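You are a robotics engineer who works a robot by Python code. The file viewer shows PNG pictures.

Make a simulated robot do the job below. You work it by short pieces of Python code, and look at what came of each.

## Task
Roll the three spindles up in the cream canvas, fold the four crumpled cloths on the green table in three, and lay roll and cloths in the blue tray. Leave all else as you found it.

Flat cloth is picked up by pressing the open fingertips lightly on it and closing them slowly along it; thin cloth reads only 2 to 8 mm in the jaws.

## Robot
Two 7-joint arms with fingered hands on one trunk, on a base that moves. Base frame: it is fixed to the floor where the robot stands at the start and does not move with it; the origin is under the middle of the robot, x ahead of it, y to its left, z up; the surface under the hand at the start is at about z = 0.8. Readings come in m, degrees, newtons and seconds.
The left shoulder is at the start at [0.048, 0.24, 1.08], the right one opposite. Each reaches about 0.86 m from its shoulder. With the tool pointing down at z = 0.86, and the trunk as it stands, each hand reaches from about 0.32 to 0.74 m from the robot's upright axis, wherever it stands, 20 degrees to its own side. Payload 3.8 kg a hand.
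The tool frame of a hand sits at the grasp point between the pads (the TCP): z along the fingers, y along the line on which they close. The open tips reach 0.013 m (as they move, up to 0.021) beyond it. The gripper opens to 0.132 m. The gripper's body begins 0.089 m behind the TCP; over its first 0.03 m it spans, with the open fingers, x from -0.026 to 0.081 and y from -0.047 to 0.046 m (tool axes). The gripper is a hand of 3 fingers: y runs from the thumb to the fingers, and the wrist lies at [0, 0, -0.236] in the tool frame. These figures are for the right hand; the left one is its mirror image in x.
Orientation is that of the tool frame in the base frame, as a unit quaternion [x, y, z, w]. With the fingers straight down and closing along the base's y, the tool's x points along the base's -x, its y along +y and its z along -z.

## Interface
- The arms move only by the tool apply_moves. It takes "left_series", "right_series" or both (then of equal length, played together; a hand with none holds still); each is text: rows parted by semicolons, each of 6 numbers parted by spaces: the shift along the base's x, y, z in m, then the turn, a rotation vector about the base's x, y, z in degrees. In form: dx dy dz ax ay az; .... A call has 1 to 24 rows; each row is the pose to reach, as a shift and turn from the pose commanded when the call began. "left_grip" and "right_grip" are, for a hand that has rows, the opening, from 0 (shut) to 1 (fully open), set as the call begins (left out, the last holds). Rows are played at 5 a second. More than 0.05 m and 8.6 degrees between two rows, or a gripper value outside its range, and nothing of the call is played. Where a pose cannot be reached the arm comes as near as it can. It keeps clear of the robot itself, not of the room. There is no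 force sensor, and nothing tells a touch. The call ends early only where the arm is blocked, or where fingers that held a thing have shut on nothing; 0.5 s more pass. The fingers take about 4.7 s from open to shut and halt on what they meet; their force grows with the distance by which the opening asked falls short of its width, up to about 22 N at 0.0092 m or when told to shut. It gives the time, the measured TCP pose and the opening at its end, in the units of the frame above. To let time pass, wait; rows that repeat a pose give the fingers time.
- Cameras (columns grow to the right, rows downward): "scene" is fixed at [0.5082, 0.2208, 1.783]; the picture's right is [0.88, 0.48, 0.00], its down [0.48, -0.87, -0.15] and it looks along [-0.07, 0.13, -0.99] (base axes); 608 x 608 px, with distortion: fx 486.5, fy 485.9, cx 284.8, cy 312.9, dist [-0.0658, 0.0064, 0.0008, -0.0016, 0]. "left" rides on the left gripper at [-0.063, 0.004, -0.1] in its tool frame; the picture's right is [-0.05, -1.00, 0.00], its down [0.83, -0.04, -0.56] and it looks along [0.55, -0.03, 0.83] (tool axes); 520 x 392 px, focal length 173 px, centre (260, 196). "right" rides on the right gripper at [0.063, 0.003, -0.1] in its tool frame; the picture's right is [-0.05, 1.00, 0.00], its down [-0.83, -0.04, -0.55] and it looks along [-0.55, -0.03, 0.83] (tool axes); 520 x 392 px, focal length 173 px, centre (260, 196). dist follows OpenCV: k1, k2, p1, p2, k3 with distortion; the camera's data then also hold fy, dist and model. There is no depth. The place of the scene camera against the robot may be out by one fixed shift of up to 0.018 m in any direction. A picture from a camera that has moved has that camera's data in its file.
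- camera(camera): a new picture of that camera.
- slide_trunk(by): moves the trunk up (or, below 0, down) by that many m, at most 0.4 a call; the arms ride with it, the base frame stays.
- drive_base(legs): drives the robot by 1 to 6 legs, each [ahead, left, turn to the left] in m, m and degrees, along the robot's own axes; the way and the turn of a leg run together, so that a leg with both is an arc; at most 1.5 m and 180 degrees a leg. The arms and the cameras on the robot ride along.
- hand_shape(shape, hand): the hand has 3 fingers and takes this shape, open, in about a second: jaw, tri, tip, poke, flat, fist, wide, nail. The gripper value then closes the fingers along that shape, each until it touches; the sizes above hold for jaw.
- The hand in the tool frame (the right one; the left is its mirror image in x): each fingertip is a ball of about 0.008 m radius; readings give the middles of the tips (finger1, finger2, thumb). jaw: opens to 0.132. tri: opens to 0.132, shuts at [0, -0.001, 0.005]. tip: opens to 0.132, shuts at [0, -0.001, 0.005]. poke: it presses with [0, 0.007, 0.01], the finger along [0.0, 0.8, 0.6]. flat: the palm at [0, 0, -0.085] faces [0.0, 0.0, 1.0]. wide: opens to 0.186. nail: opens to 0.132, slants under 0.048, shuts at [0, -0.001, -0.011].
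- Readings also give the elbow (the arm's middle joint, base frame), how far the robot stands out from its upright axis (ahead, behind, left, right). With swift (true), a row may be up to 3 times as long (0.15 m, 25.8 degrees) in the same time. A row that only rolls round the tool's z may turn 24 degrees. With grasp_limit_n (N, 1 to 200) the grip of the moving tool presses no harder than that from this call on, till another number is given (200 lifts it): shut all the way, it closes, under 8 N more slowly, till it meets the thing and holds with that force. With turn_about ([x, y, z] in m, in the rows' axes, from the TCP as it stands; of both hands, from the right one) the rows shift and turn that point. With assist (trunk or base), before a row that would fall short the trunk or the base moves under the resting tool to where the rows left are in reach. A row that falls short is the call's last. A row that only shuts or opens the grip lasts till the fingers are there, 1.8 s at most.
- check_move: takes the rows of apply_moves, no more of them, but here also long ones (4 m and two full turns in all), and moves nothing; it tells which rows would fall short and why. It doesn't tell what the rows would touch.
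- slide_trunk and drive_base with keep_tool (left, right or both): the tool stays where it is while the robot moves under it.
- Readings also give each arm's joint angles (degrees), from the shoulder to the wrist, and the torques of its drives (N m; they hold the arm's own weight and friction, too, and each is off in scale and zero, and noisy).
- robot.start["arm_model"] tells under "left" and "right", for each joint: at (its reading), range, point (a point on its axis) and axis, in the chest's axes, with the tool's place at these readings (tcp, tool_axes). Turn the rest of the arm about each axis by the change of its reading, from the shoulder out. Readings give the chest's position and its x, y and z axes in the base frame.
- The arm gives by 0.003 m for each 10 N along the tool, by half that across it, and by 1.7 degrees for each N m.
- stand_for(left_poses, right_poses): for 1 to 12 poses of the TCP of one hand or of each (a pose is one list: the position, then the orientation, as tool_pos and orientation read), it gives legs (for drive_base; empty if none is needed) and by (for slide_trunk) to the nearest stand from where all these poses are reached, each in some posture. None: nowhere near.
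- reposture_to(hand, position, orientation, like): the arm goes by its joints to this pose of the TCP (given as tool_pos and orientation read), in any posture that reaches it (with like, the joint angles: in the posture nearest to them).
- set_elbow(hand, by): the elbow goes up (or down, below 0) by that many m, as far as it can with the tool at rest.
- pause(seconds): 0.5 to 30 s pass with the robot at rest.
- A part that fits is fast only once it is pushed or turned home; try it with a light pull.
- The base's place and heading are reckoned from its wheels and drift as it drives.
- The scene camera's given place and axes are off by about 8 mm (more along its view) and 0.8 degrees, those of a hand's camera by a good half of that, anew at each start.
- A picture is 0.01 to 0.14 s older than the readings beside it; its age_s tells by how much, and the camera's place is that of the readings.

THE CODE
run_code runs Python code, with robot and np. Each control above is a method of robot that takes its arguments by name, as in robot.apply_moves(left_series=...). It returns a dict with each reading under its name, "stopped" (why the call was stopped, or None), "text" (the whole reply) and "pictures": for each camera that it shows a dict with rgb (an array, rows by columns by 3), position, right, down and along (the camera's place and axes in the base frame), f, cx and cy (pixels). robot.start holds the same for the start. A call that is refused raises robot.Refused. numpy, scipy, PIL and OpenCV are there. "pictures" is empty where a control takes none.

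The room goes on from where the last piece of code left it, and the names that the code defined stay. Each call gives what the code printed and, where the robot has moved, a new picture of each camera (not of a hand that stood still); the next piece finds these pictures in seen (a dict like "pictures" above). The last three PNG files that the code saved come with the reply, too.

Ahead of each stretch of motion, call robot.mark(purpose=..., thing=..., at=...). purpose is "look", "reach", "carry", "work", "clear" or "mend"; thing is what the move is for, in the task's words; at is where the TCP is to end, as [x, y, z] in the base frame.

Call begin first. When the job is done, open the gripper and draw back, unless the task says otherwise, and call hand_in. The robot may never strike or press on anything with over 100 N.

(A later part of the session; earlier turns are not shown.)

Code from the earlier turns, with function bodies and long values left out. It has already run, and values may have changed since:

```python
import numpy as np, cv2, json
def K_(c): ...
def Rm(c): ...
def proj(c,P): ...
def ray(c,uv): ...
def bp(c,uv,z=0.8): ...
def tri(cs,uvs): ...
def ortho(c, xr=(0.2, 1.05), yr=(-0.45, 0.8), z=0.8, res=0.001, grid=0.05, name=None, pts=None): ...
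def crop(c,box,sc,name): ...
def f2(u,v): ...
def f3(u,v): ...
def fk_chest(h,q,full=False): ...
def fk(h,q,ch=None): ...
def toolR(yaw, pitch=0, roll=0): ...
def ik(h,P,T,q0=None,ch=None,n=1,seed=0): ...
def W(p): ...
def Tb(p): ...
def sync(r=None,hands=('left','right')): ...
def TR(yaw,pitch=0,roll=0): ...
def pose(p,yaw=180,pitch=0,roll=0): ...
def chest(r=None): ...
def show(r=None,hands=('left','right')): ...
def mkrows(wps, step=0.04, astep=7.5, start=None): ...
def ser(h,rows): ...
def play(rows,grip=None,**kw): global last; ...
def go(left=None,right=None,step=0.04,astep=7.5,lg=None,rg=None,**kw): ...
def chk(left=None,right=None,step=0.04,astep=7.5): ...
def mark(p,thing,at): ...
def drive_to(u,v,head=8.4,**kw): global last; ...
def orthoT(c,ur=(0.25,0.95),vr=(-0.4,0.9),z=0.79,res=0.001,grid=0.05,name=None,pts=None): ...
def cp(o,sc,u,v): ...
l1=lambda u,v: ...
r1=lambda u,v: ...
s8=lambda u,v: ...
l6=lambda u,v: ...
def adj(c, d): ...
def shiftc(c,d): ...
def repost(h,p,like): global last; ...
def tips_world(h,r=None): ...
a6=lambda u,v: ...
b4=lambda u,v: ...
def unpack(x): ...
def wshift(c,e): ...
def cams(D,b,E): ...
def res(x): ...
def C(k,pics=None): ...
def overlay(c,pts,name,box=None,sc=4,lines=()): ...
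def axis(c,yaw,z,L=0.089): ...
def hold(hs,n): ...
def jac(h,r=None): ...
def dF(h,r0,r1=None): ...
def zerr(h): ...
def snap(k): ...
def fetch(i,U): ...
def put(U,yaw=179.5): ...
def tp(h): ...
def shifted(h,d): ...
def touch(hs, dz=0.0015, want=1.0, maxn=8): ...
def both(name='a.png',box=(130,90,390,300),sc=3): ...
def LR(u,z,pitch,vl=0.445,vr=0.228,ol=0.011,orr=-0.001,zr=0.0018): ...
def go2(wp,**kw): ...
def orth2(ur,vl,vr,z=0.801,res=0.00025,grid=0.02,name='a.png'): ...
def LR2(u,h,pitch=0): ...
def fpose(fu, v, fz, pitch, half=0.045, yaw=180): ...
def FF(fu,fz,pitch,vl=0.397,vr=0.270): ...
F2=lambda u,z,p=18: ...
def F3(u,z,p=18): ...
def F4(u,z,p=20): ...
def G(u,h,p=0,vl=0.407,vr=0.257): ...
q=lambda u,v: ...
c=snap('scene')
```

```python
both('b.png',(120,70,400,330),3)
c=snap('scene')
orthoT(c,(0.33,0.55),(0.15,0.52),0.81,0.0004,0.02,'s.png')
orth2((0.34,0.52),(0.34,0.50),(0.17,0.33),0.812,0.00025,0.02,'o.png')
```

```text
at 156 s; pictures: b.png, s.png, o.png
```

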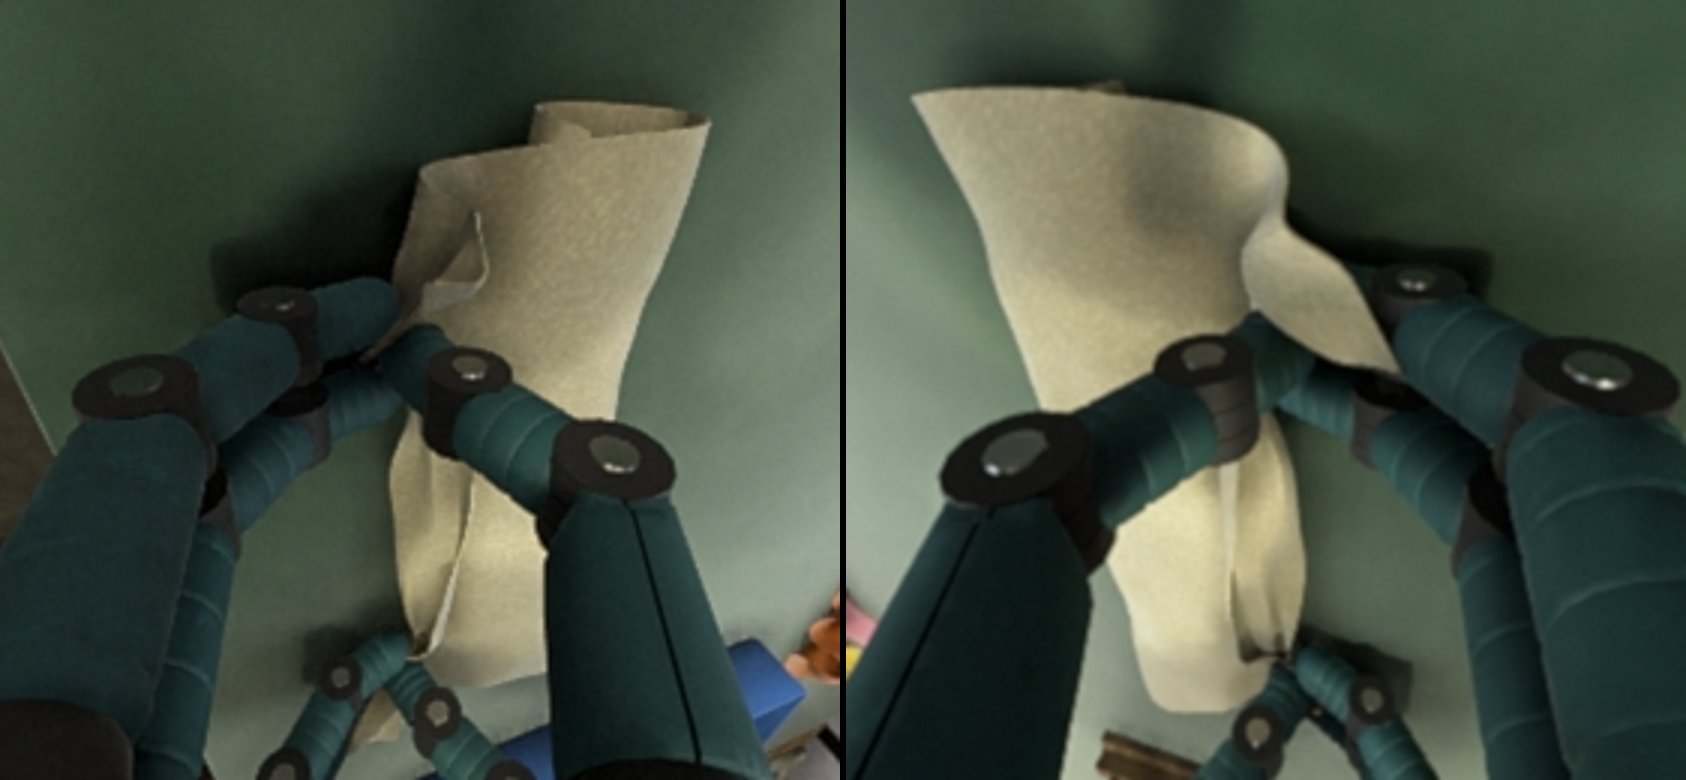

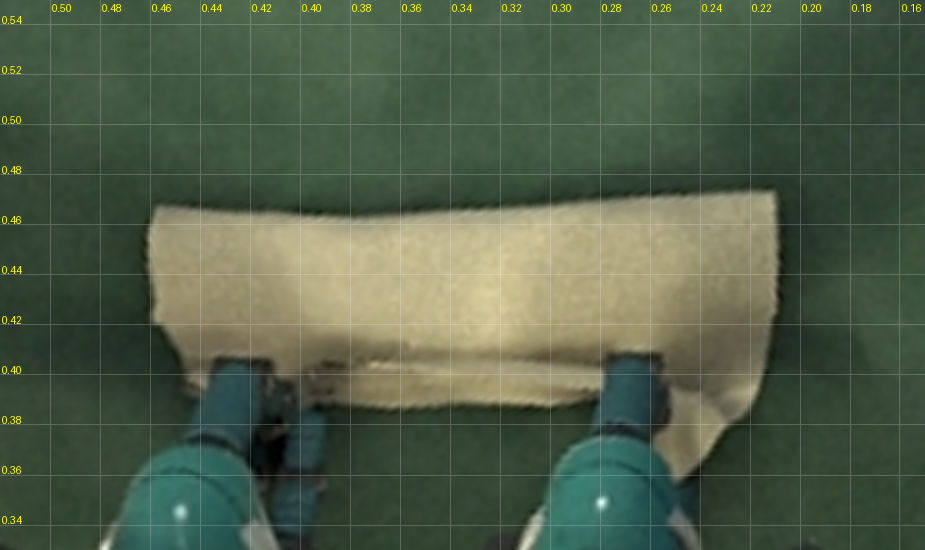

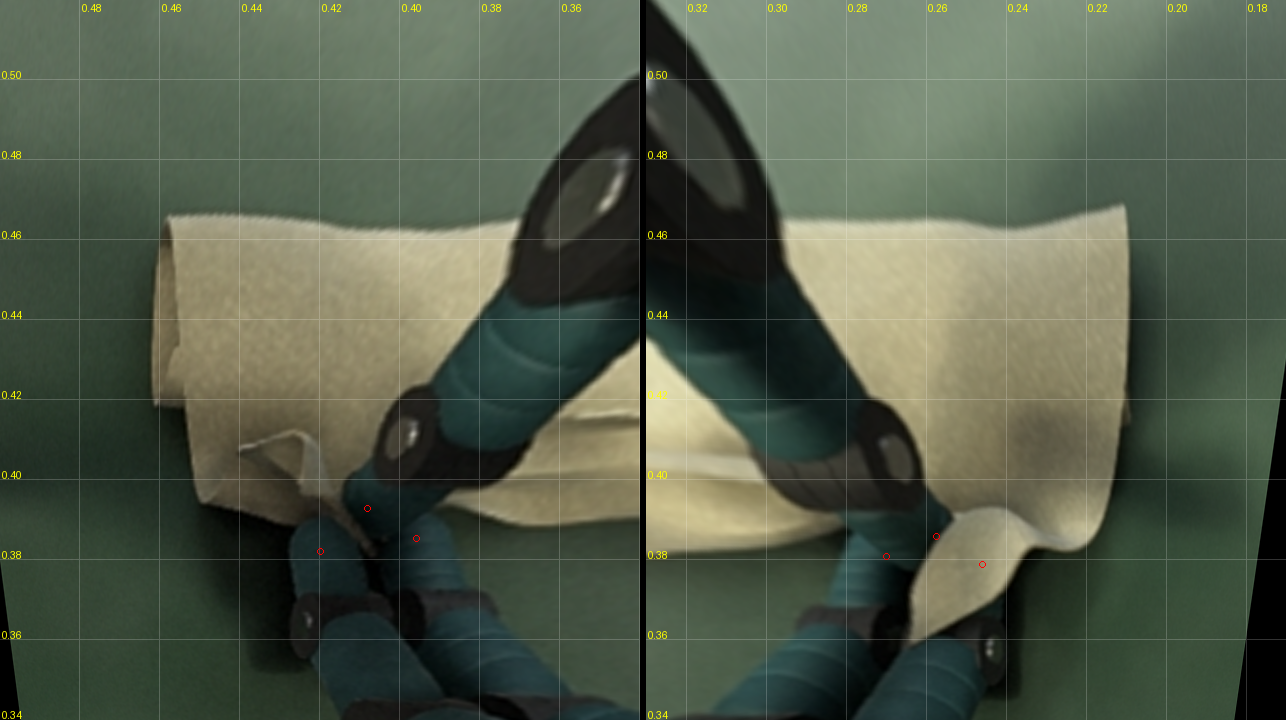

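```python
mark('clear','cream canvas',W([0.375,0.33,0.86]))
Ls=[G(0.386,0.013,20),G(0.383,0.013,20),G(0.380,0.014,20),G(0.377,0.018,19),G(0.372,0.028,17),G(0.368,0.042,14),G(0.368,0.056,10)]
play({'left':[a for a,b in Ls],'right':[b for a,b in Ls]},{'left':0.15,'right':0.15})
show()
both('b.png',(120,70,400,330),3)
c=snap('scene')
orthoT(c,(0.33,0.55),(0.15,0.52),0.81,0.0004,0.02,'s.png')
```

```text
t 157.7 stopped None base [-0.0794, 0.3235, 8.3] chest [-0.0387, 0.3275, 1.0736]
left uvz [0.3687 0.408  0.8612] err mm [-0.3  1.   0.2] deg [-0.1  0.1  0.1] open 0.0204 q [116.9, 57.3, -79.9, 130.7, -94.5, 83.9, 100.0]
   tips [[-0.0121, 0.0178, 0.0043], [0.0123, 0.0179, 0.0049], [-0.0002, -0.0195, 0.0039]] tq [13.08, 2.85, 5.73, -0.44, -0.12, 0.09, -0.01]
right uvz [0.3674 0.2582 0.8627] err mm [0.4 1.2 0. ] deg [ 0.1 -0.1 -0.2] open 0.0204 q [149.6, 52.1, -116.7, 130.1, -85.1, 54.5, 100.9]
   tips [[0.0115, 0.018, 0.0054], [-0.0116, 0.0181, 0.0053], [0.0, -0.0189, 0.0037]] tq [10.43, 1.25, 4.69, -2.95, -0.33, 0.23, -0.03]
at 158 s; pictures: scene, right, left, b.png, s.png
```

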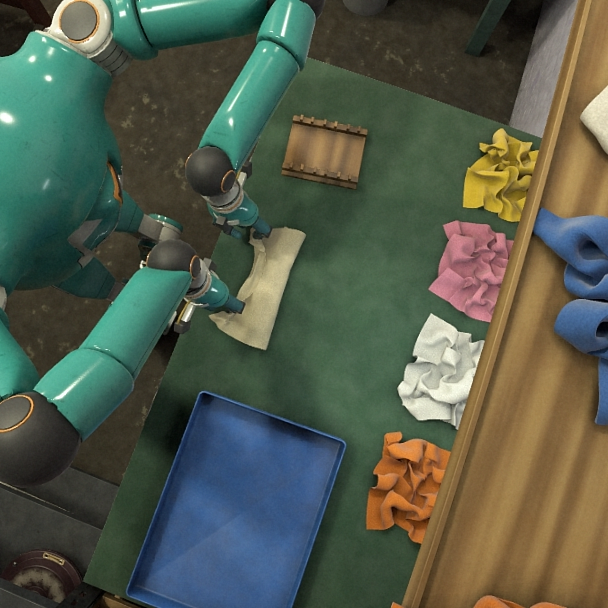

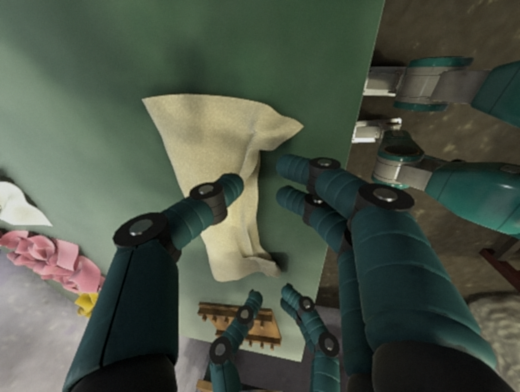

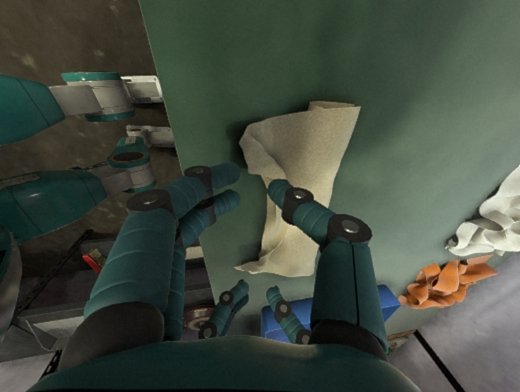

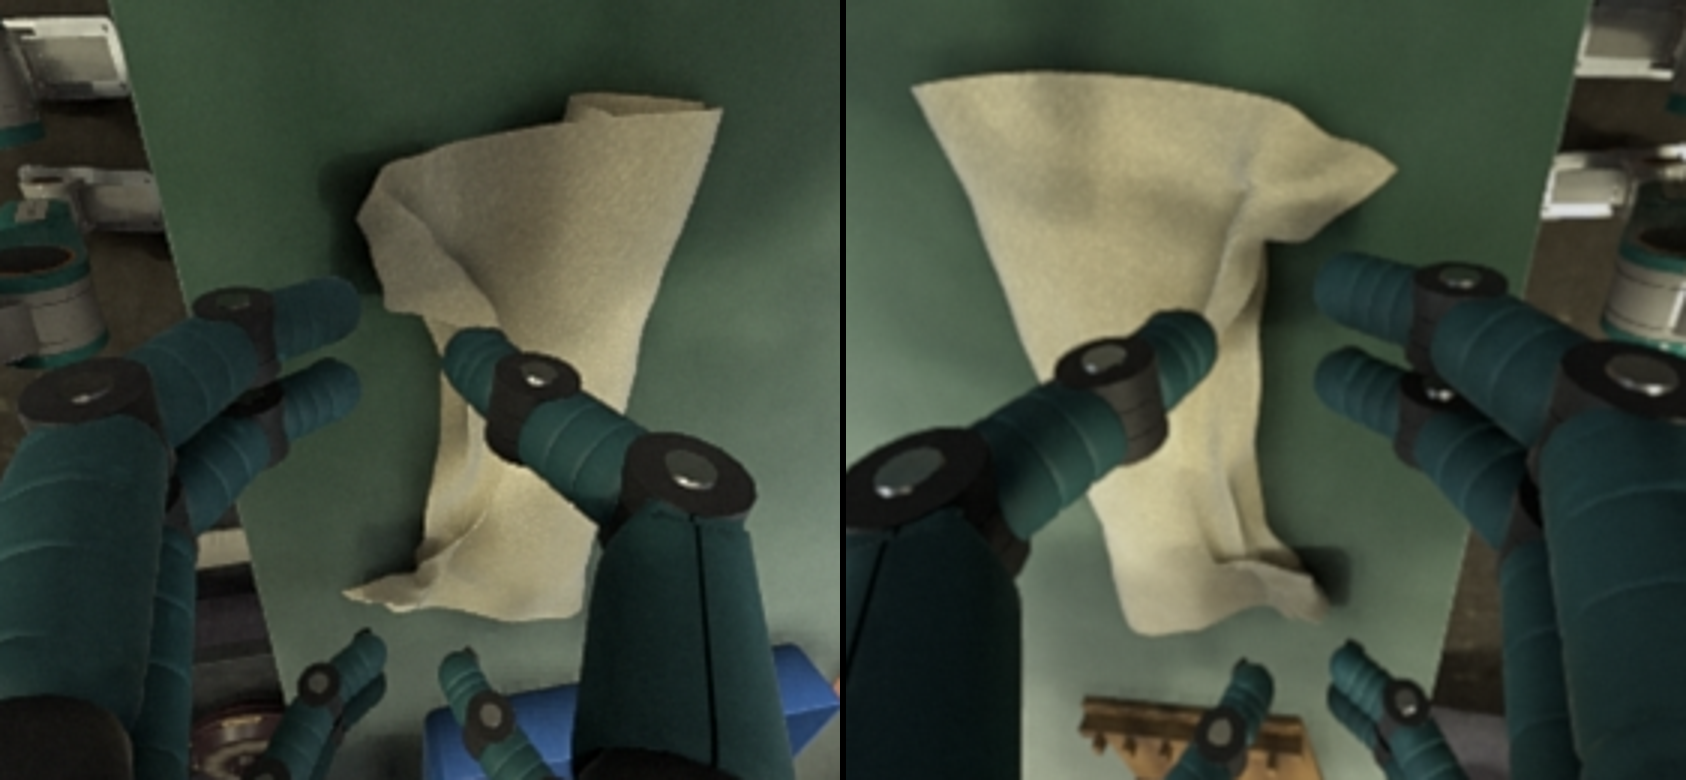

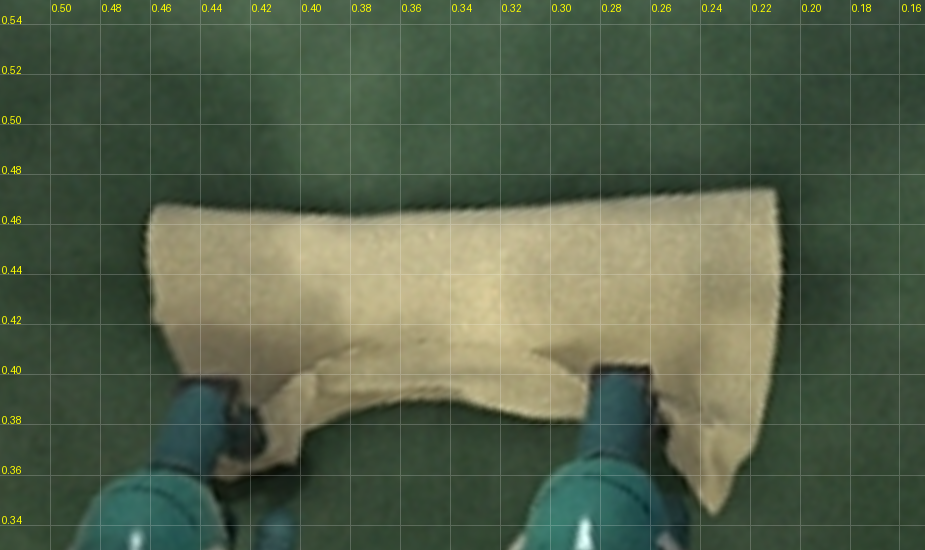

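```python
def S(u,z,p=0,vl=0.395,vr=0.277,du=0.0):
    return (pose([u,vl,z],180,p),pose([u+du,vr,z+0.0017],180,p))
mark('reach','cream canvas',W([0.434,0.33,0.826]))
go2([S(0.405,0.862,4),S(0.432,0.845,0),S(0.434,0.832,0),S(0.434,0.8255,0)],step=0.013,lg=0,rg=0)
show()
print(zerr('left'),zerr('right'))
both('b.png',(120,70,400,330),3)
```

```text
t 159.7 stopped None base [-0.0795, 0.3235, 8.3] chest [-0.0398, 0.3277, 1.0736]
left uvz [0.4338 0.3954 0.8281] err mm [-0.2  0.4  2.6] deg [ 0.1 -0.1  0. ] open 0.0 q [113.0, 51.6, -81.3, 107.7, -87.7, 82.2, 80.7]
   tips [[-0.0118, 0.0032, 0.0048], [0.0116, 0.0011, 0.0056], [0.0007, -0.0049, 0.0023]] tq [12.05, 2.58, 4.68, -0.08, -0.02, -0.16, 0.04]
right uvz [0.4336 0.2787 0.8293] err mm [-0.4  1.7  2.1] deg [-0.  -0.2  0. ] open 0.0 q [138.4, 46.3, -113.7, 106.1, -70.3, 58.3, 76.7]
   tips [[0.0119, 0.0026, 0.0033], [-0.012, 0.0027, 0.004], [-0.0002, -0.0041, 0.0035]] tq [11.32, 2.15, 4.35, -2.72, -0.32, -0.1, -0.01]
2.5999999999999357 2.0999999999999908
at 160 s; pictures: scene, right, left, b.png
```

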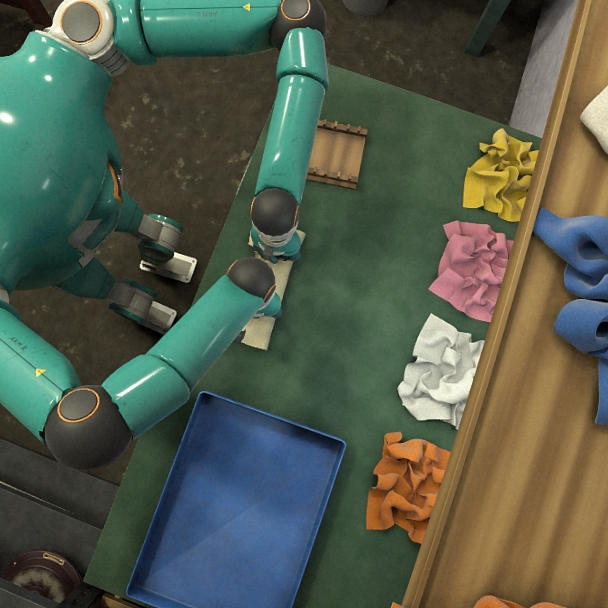

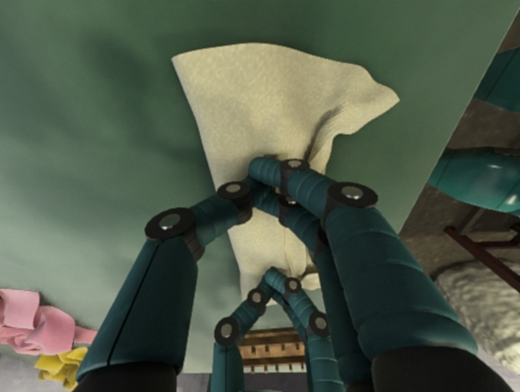

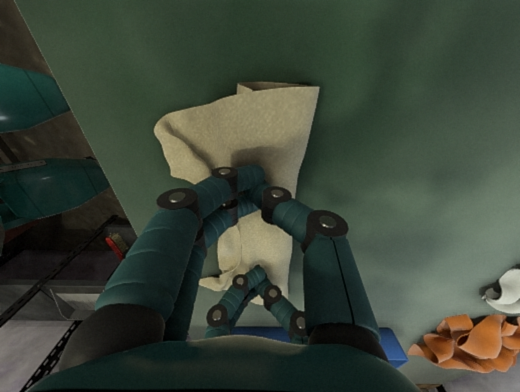

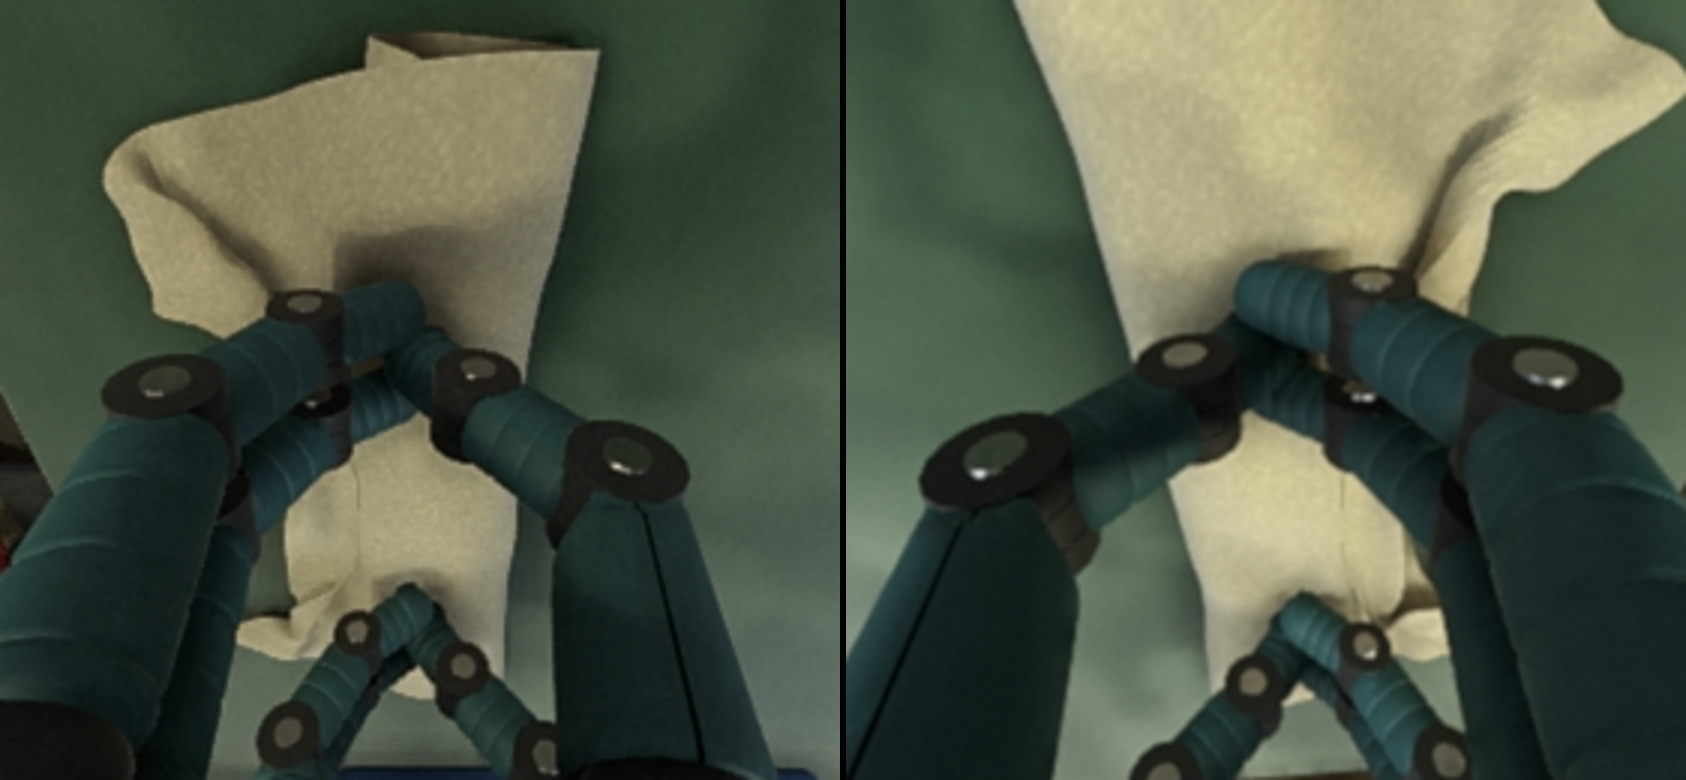

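```python
mark('work','cream canvas',W([0.484,0.33,0.826]))
go2([S(0.482,0.826,0)],step=0.008)
show()
print(zerr('left'),zerr('right'))
both('b.png',(120,50,400,330),3)
```

```text
t 161.9 stopped None base [-0.0794, 0.3235, 8.3] chest [-0.0392, 0.3275, 1.0735]
left uvz [0.4815 0.3958 0.8277] err mm [-0.5  0.8  1.7] deg [ 0.1 -0.1  0. ] open 0.0 q [112.9, 48.9, -80.9, 96.4, -86.9, 83.1, 72.1]
   tips [[-0.012, -0.002, 0.0028], [0.0117, -0.0003, 0.0039], [0.0006, -0.0023, 0.0019]] tq [13.15, 3.11, 4.84, 0.12, 0.0, -0.04, 0.09]
right uvz [0.482  0.2779 0.8291] err mm [-0.   0.9  1.4] deg [-0.  -0.2  0. ] open 0.0 q [135.2, 44.4, -112.0, 94.9, -67.8, 61.8, 67.9]
   tips [[0.0123, 0.0012, 0.0026], [-0.0117, 0.0003, 0.0049], [0.0004, -0.001, 0.0026]] tq [12.79, 2.79, 4.78, -2.42, -0.22, 0.13, -0.04]
1.7000000000000348 1.3999999999999568
at 162 s; pictures: scene, right, left, b.png
```

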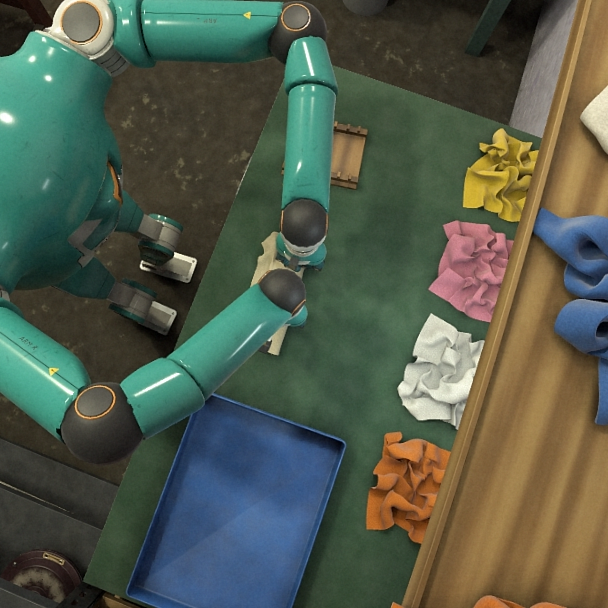

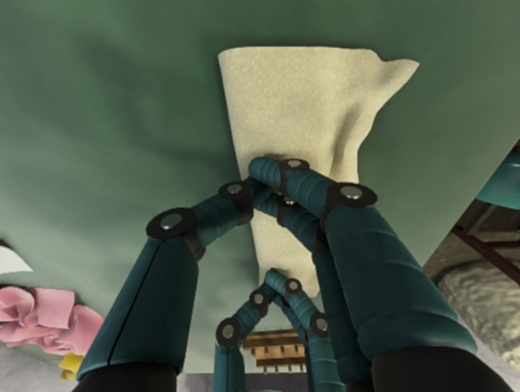

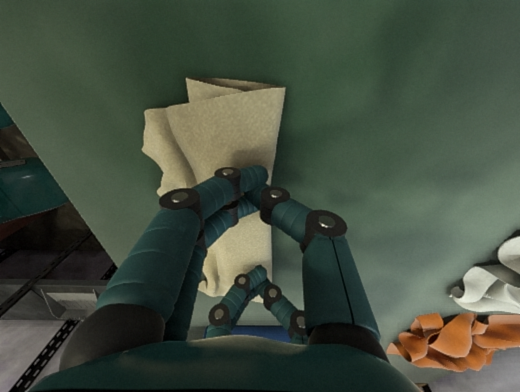

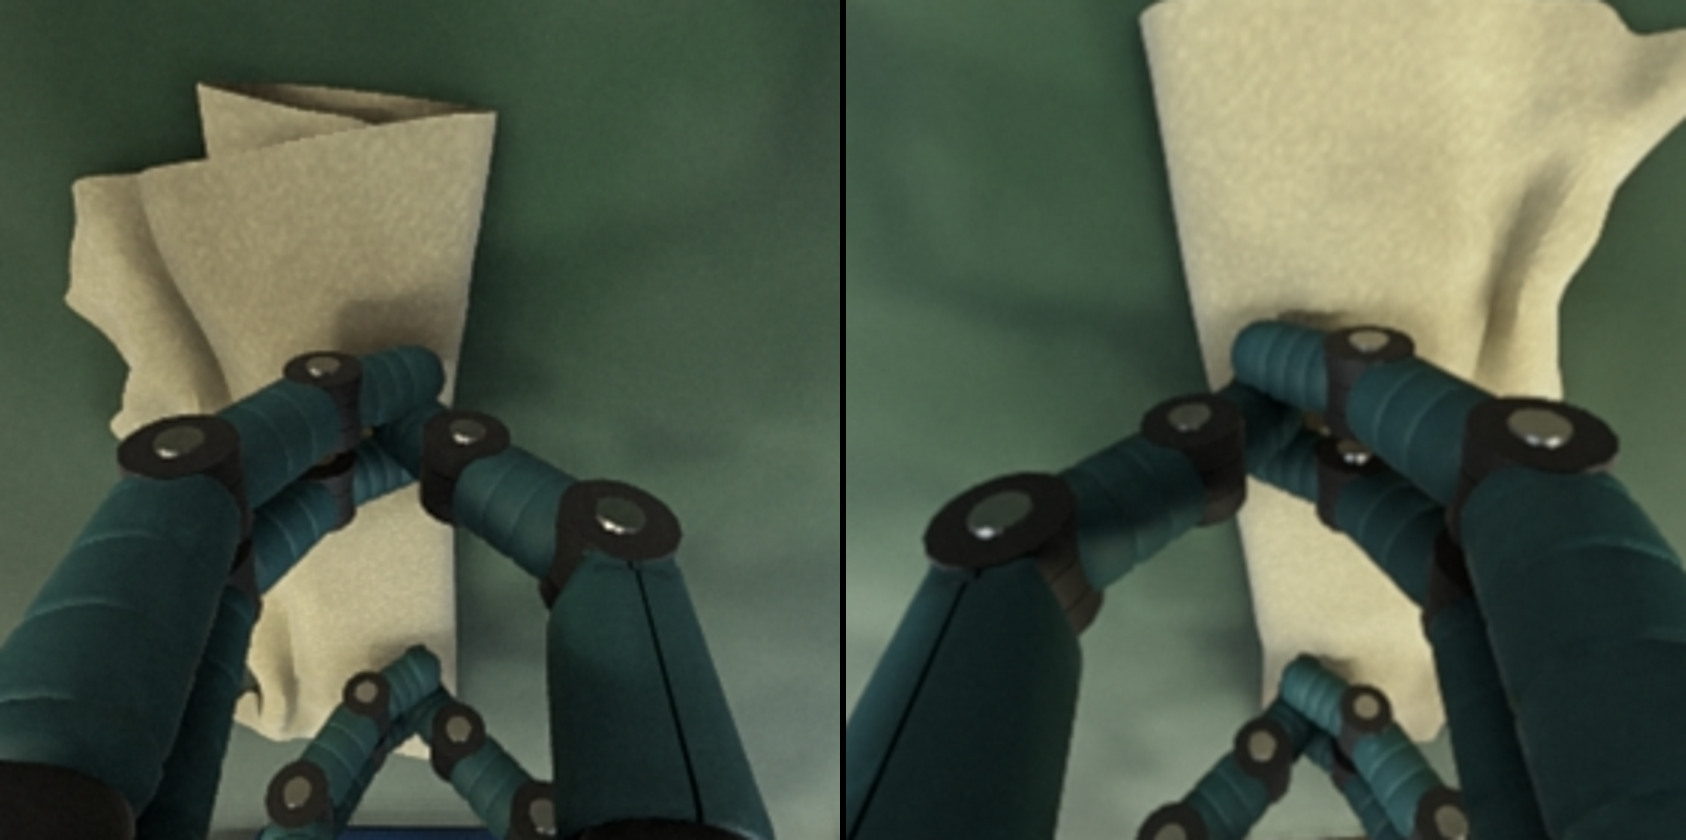

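```python
def stroke(uprev,u0,u1,z=0.826,lift=0.014):
    rowsL=[];rowsR=[]
    seq=[S(uprev+0.001,z+lift*0.7),S((uprev+u0)/2+0.004,z+lift*1.15),S(u0+0.001,z+lift*0.8),S(u0,z+0.003),S(u0,z)]
    n=int(np.ceil(abs(u1-u0)/0.008))
    seq+=[S(u0+(u1-u0)*(i+1)/n,z) for i in range(n)]
    play({'left':[a for a,b in seq],'right':[b for a,b in seq]})
mark('work','cream canvas',W([0.506,0.33,0.826]))
stroke(0.482,0.456,0.506)
show()
print(zerr('left'),zerr('right'))
orth2((0.42,0.55),(0.36,0.48),(0.19,0.31),0.812,0.0002,0.02,'o.png')
```

```text
t 164.8 stopped None base [-0.0794, 0.3235, 8.3] chest [-0.0394, 0.3275, 1.074]
left uvz [0.506  0.3961 0.828 ] err mm [-0.   1.1  2. ] deg [-0.  -0.2  0. ] open 0.0 q [113.3, 47.0, -81.3, 90.1, -86.5, 83.1, 67.6]
   tips [[-0.012, -0.002, 0.0028], [0.0121, -0.0002, 0.003], [0.0004, -0.0018, 0.0013]] tq [13.63, 3.82, 4.88, -0.05, -0.09, -0.1, 0.02]
right uvz [0.5066 0.2785 0.8299] err mm [0.6 1.5 2.2] deg [ 0.1 -0.3 -0. ] open 0.0 q [133.9, 42.7, -111.6, 88.5, -66.1, 63.3, 63.3]
   tips [[0.0123, 0.0012, 0.0026], [-0.0121, -0.0013, 0.0048], [0.0003, 0.0001, 0.0017]] tq [13.1, 2.98, 4.9, -3.23, -0.19, 0.19, -0.15]
2.0000000000000018 2.1999999999999797
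at 165 s; pictures: scene, right, left, o.png
```

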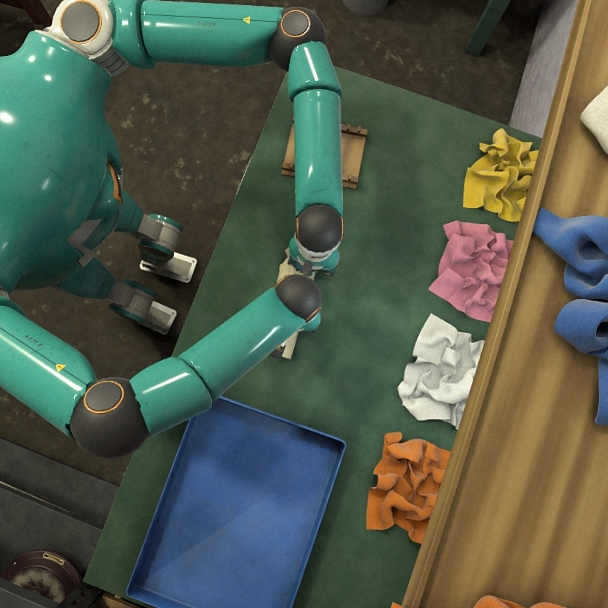

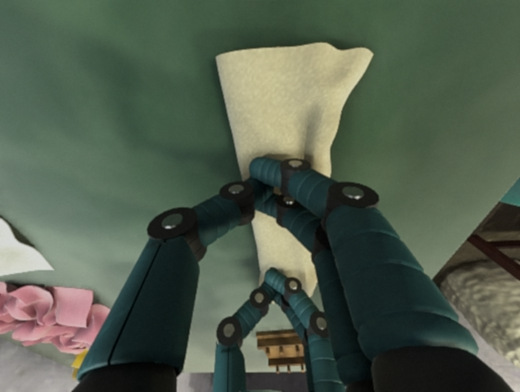

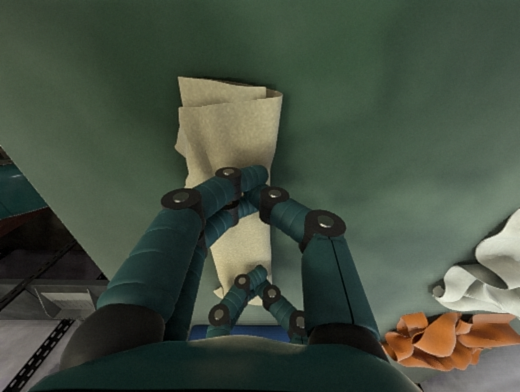

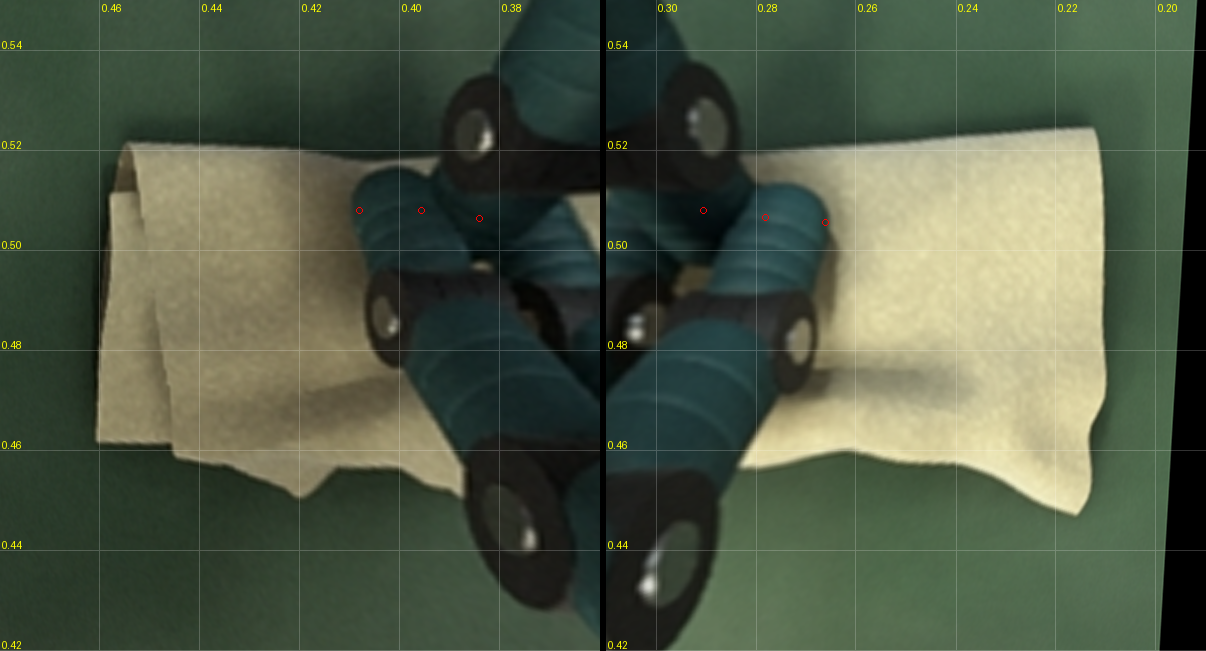

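```python
mark('work','cream canvas',W([0.556,0.33,0.826]))
stroke(0.506,0.482,0.532)
print(zerr('left'),zerr('right'))
orth2((0.44,0.57),(0.36,0.48),(0.19,0.31),0.812,0.0002,0.02,'o.png')
show()
```

```text
-0.19999999999997797 -0.39999999999995595
t 167.7 stopped None base [-0.0794, 0.3235, 8.3] chest [-0.0392, 0.3275, 1.074]
left uvz [0.5318 0.3961 0.8258] err mm [-0.2  1.1 -0.2] deg [ 0.1 -0.1  0. ] open 0.0 q [113.0, 44.5, -80.9, 82.7, -86.5, 83.8, 62.7]
   tips [[-0.012, -0.002, 0.0028], [0.0125, -0.0007, 0.0034], [0.0004, -0.0018, 0.0013]] tq [16.59, 4.58, 6.18, 0.07, -0.09, -0.06, 0.1]
right uvz [0.5315 0.2777 0.8273] err mm [-0.5  0.7 -0.4] deg [-0.  -0.2  0. ] open 0.0 q [131.6, 40.9, -110.2, 81.4, -65.5, 65.6, 58.8]
   tips [[0.0123, 0.0012, 0.0026], [-0.0124, -0.0002, 0.0031], [0.0004, -0.0004, 0.0018]] tq [15.28, 4.64, 5.5, -3.0, -0.18, 0.0, -0.09]
at 168 s; pictures: scene, right, left, o.png
```

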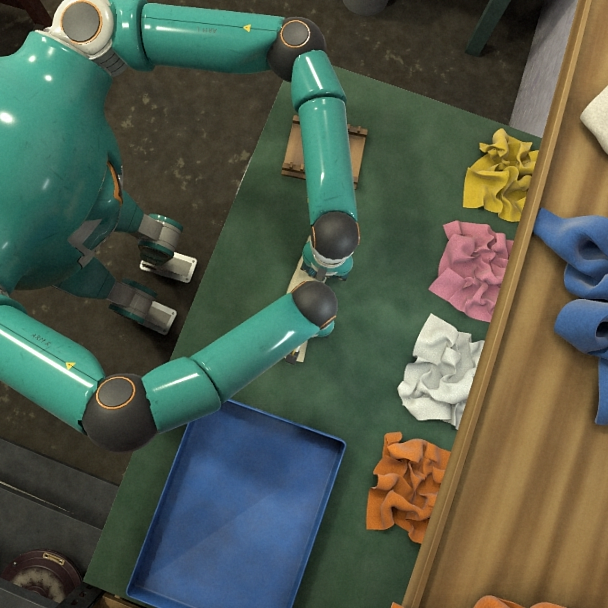

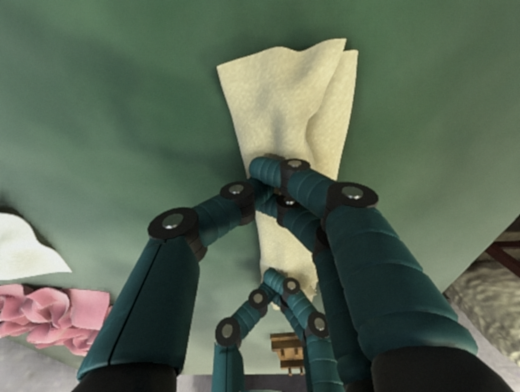

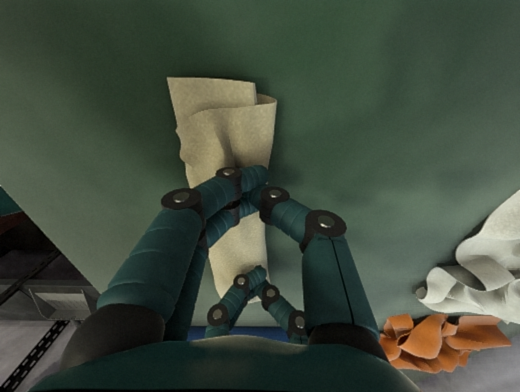

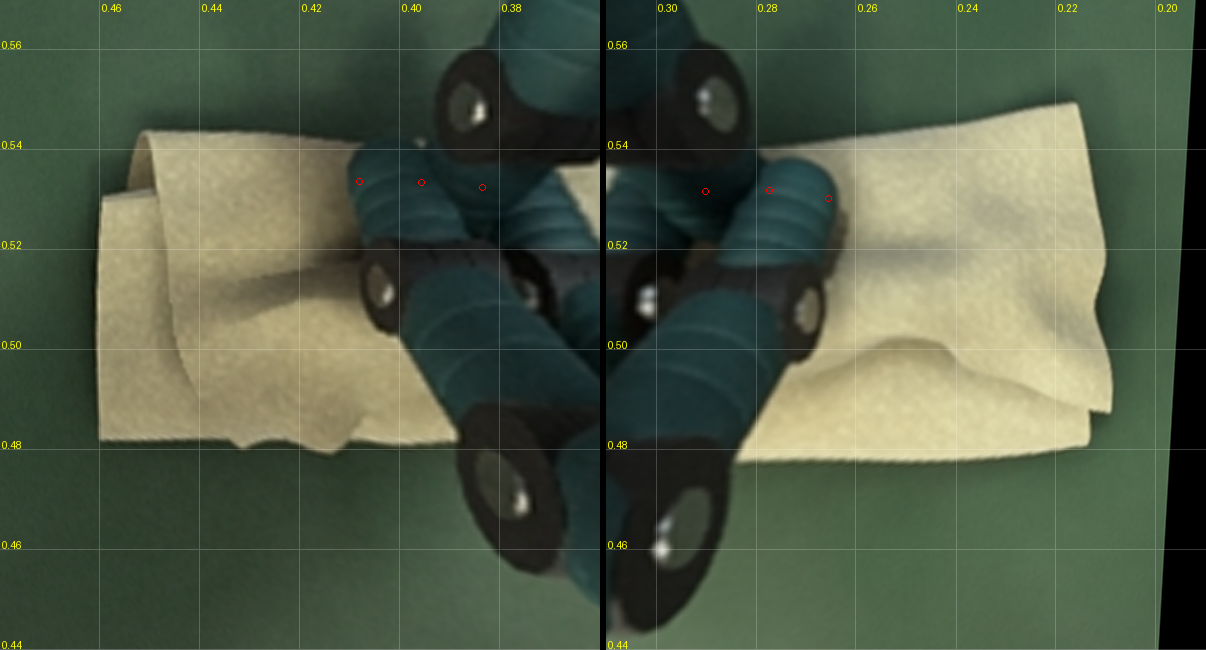

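```python
stroke(0.532,0.496,0.546,z=0.8255)
print(zerr('left'),zerr('right'))
orth2((0.46,0.59),(0.36,0.48),(0.19,0.31),0.812,0.0002,0.02,'o.png')
show()
```

```text
1.0999999999999899 0.5999999999999339
t 172.9 stopped None base [-0.0794, 0.3235, 8.3] chest [-0.0395, 0.3276, 1.076]
left uvz [0.5453 0.3958 0.8266] err mm [-0.7  0.8  1.1] deg [ 0.1 -0.2  0. ] open 0.0 q [113.3, 43.0, -81.6, 78.5, -85.9, 83.4, 59.9]
   tips [[-0.0122, -0.0031, 0.0024], [0.0125, -0.0007, 0.0034], [0.0004, -0.0018, 0.0013]] tq [15.62, 3.43, 5.39, -0.14, -0.01, -0.05, 0.09]
right uvz [0.5458 0.2781 0.8278] err mm [-0.2  1.1  0.6] deg [-0.1  0.1  0.1] open 0.0 q [130.5, 39.0, -110.2, 76.4, -64.1, 66.8, 55.5]
   tips [[0.0123, 0.0012, 0.0026], [-0.0124, -0.0002, 0.0031], [0.0004, -0.0004, 0.0018]] tq [15.02, 3.64, 5.41, -3.2, -0.22, -0.05, -0.07]
at 173 s; pictures: scene, right, left, o.png
```

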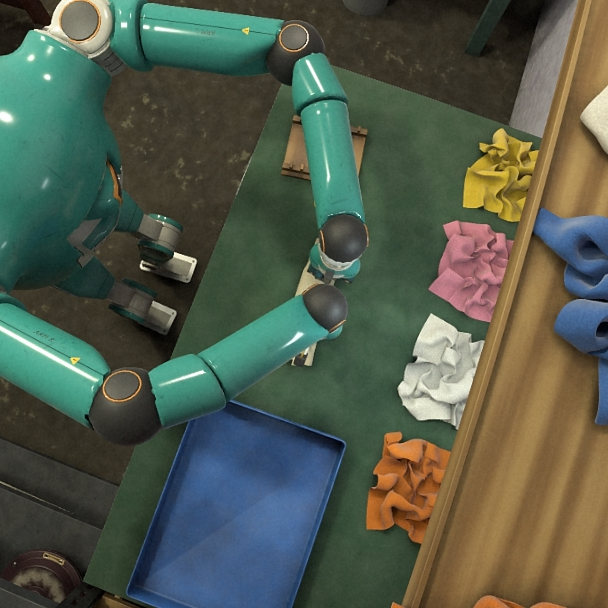

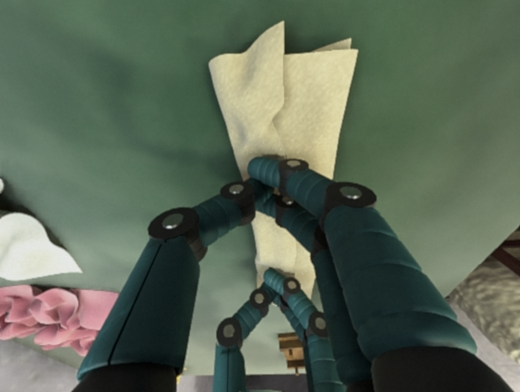

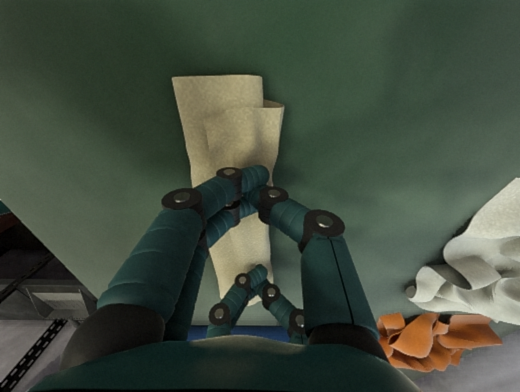

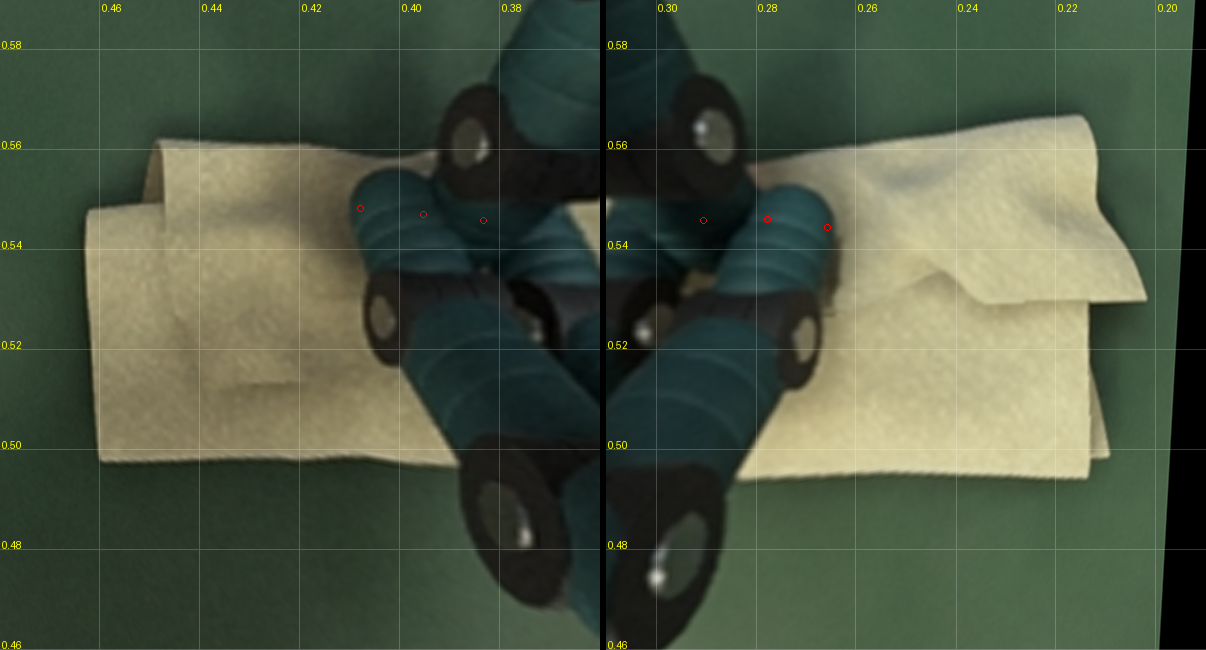

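```python
def lstroke(uprev,u0,u1,z=0.8275,lift=0.014,p0=0,p1=0,grip=None):
    seq=[S(uprev+0.001,z+lift*0.7,p0)]
    m=max(2,int(np.ceil(abs(uprev-u0)/0.022)))
    for i in range(1,m): seq.append(S(uprev+(u0-uprev)*i/m,z+lift*1.15,p0))
    seq+=[S(u0+0.001,z+lift*0.8,p0),S(u0,z+0.003,p0),S(u0,z,p0)]
    n=int(np.ceil(abs(u1-u0)/0.009))
    seq+=[S(u0+(u1-u0)*(i+1)/n,z,p0+(p1-p0)*(i+1)/n) for i in range(n)]
    play({'left':[a for a,b in seq],'right':[b for a,b in seq]},grip)
mark('work','cream canvas',W([0.595,0.33,0.8275]))
lstroke(0.546,0.497,0.595,grip={'left':0.1,'right':0.1})
print(zerr('left'),zerr('right'))
orth2((0.50,0.63),(0.36,0.48),(0.19,0.31),0.812,0.0002,0.02,'o.png')
show()
```

```text
0.0 0.0
t 176.8 stopped None base [-0.0794, 0.3235, 8.3] chest [-0.0396, 0.3275, 1.076]
left uvz [0.594  0.396  0.8275] err mm [-1.  1.  0.] deg [ 0.2  0.1 -0. ] open 0.0122 q [113.8, 36.2, -80.7, 60.7, -85.7, 85.2, 48.9]
   tips [[-0.0128, 0.0142, 0.0051], [0.0119, 0.015, 0.0061], [-0.0005, -0.015, 0.0035]] tq [17.81, 5.03, 5.22, -0.21, -0.09, -0.11, 0.12]
right uvz [0.5942 0.2782 0.8292] err mm [-0.8  1.2  0. ] deg [-0.2  0.   0.1] open 0.0122 q [126.5, 33.2, -107.1, 58.6, -62.9, 72.6, 45.4]
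   tips [[0.012, 0.0144, 0.0049], [-0.0124, 0.014, 0.0051], [0.0005, -0.0152, 0.0039]] tq [16.11, 4.54, 5.04, -4.42, -0.24, 0.1, -0.05]
at 177 s; pictures: scene, right, left, o.png
```

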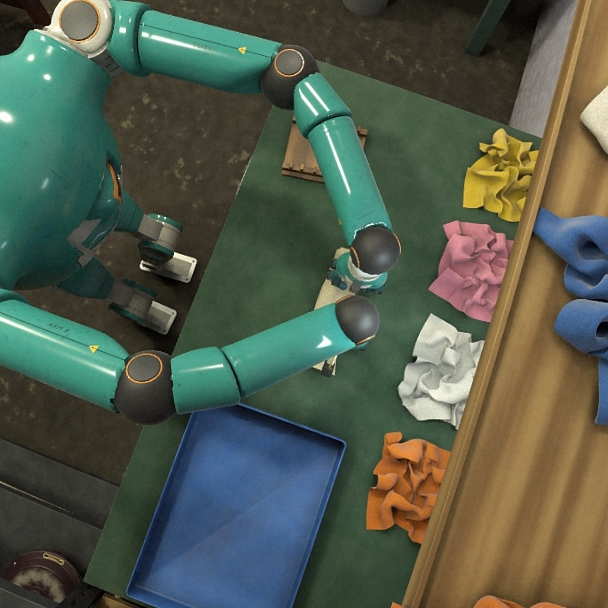

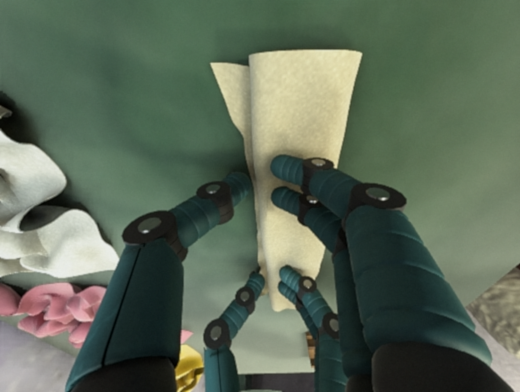

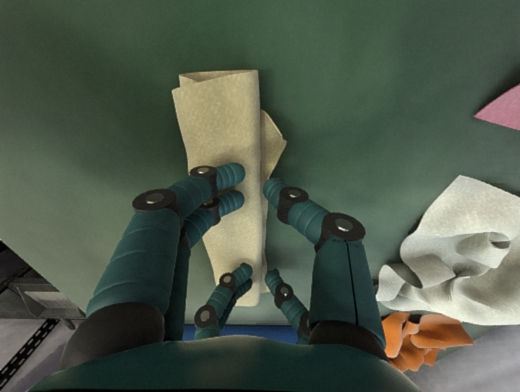

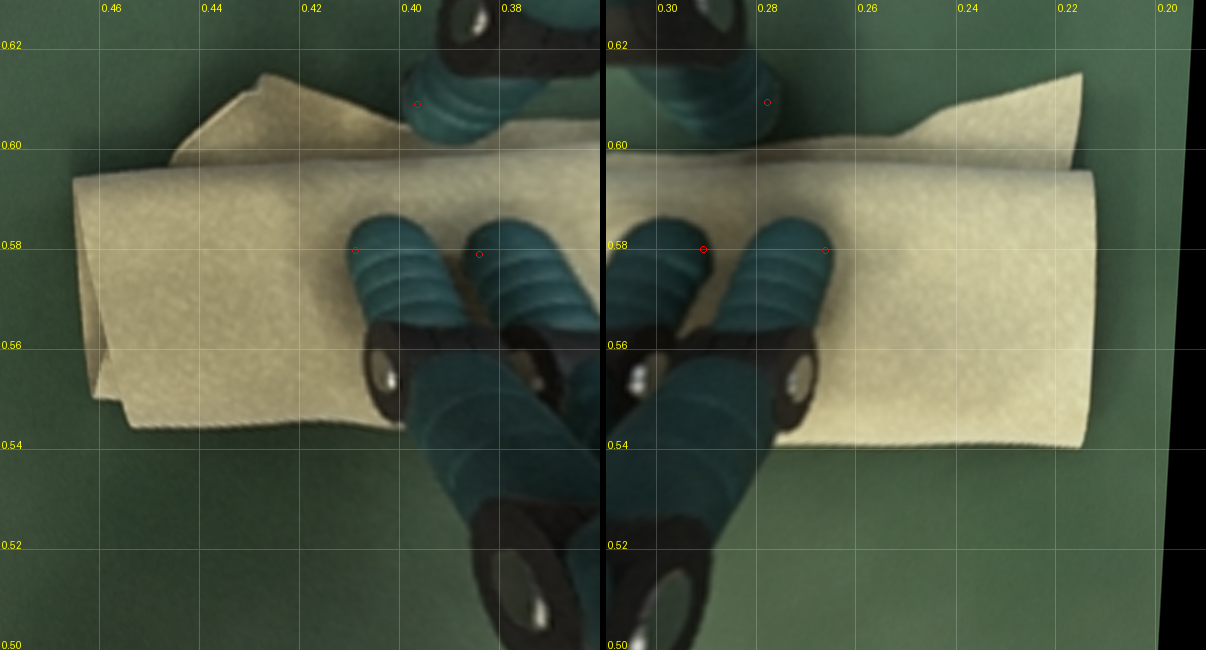

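```python
mark('work','cream canvas',W([0.618,0.33,0.8275]))
lstroke(0.595,0.544,0.618,z=0.827)
print(zerr('left'),zerr('right'))
orth2((0.53,0.66),(0.36,0.48),(0.19,0.31),0.812,0.0002,0.02,'o.png')
show()
```

```text
1.5000000000000568 1.6000000000000458
t 180.3 stopped None base [-0.0794, 0.3235, 8.3] chest [-0.0394, 0.3277, 1.0735]
left uvz [0.6163 0.3962 0.8285] err mm [-1.7  1.2  1.5] deg [ 0.2 -0.  -0. ] open 0.0144 q [115.2, 32.3, -81.6, 50.6, -84.5, 85.6, 43.0]
   tips [[-0.0125, 0.0156, 0.0036], [0.012, 0.0149, 0.0046], [-0.0011, -0.0157, 0.0041]] tq [17.44, 4.04, 4.16, -0.28, -0.27, -0.46, 0.08]
right uvz [0.6175 0.2781 0.8303] err mm [-0.5  1.1  1.6] deg [0.  0.  0.1] open 0.0122 q [125.5, 29.1, -107.2, 47.8, -60.9, 75.4, 39.4]
   tips [[0.0119, 0.0115, 0.0041], [-0.0121, 0.011, 0.0039], [0.0005, -0.0141, 0.0031]] tq [15.67, 4.03, 3.6, -4.34, -0.28, 0.17, -0.17]
at 180 s; pictures: scene, right, left, o.png
```

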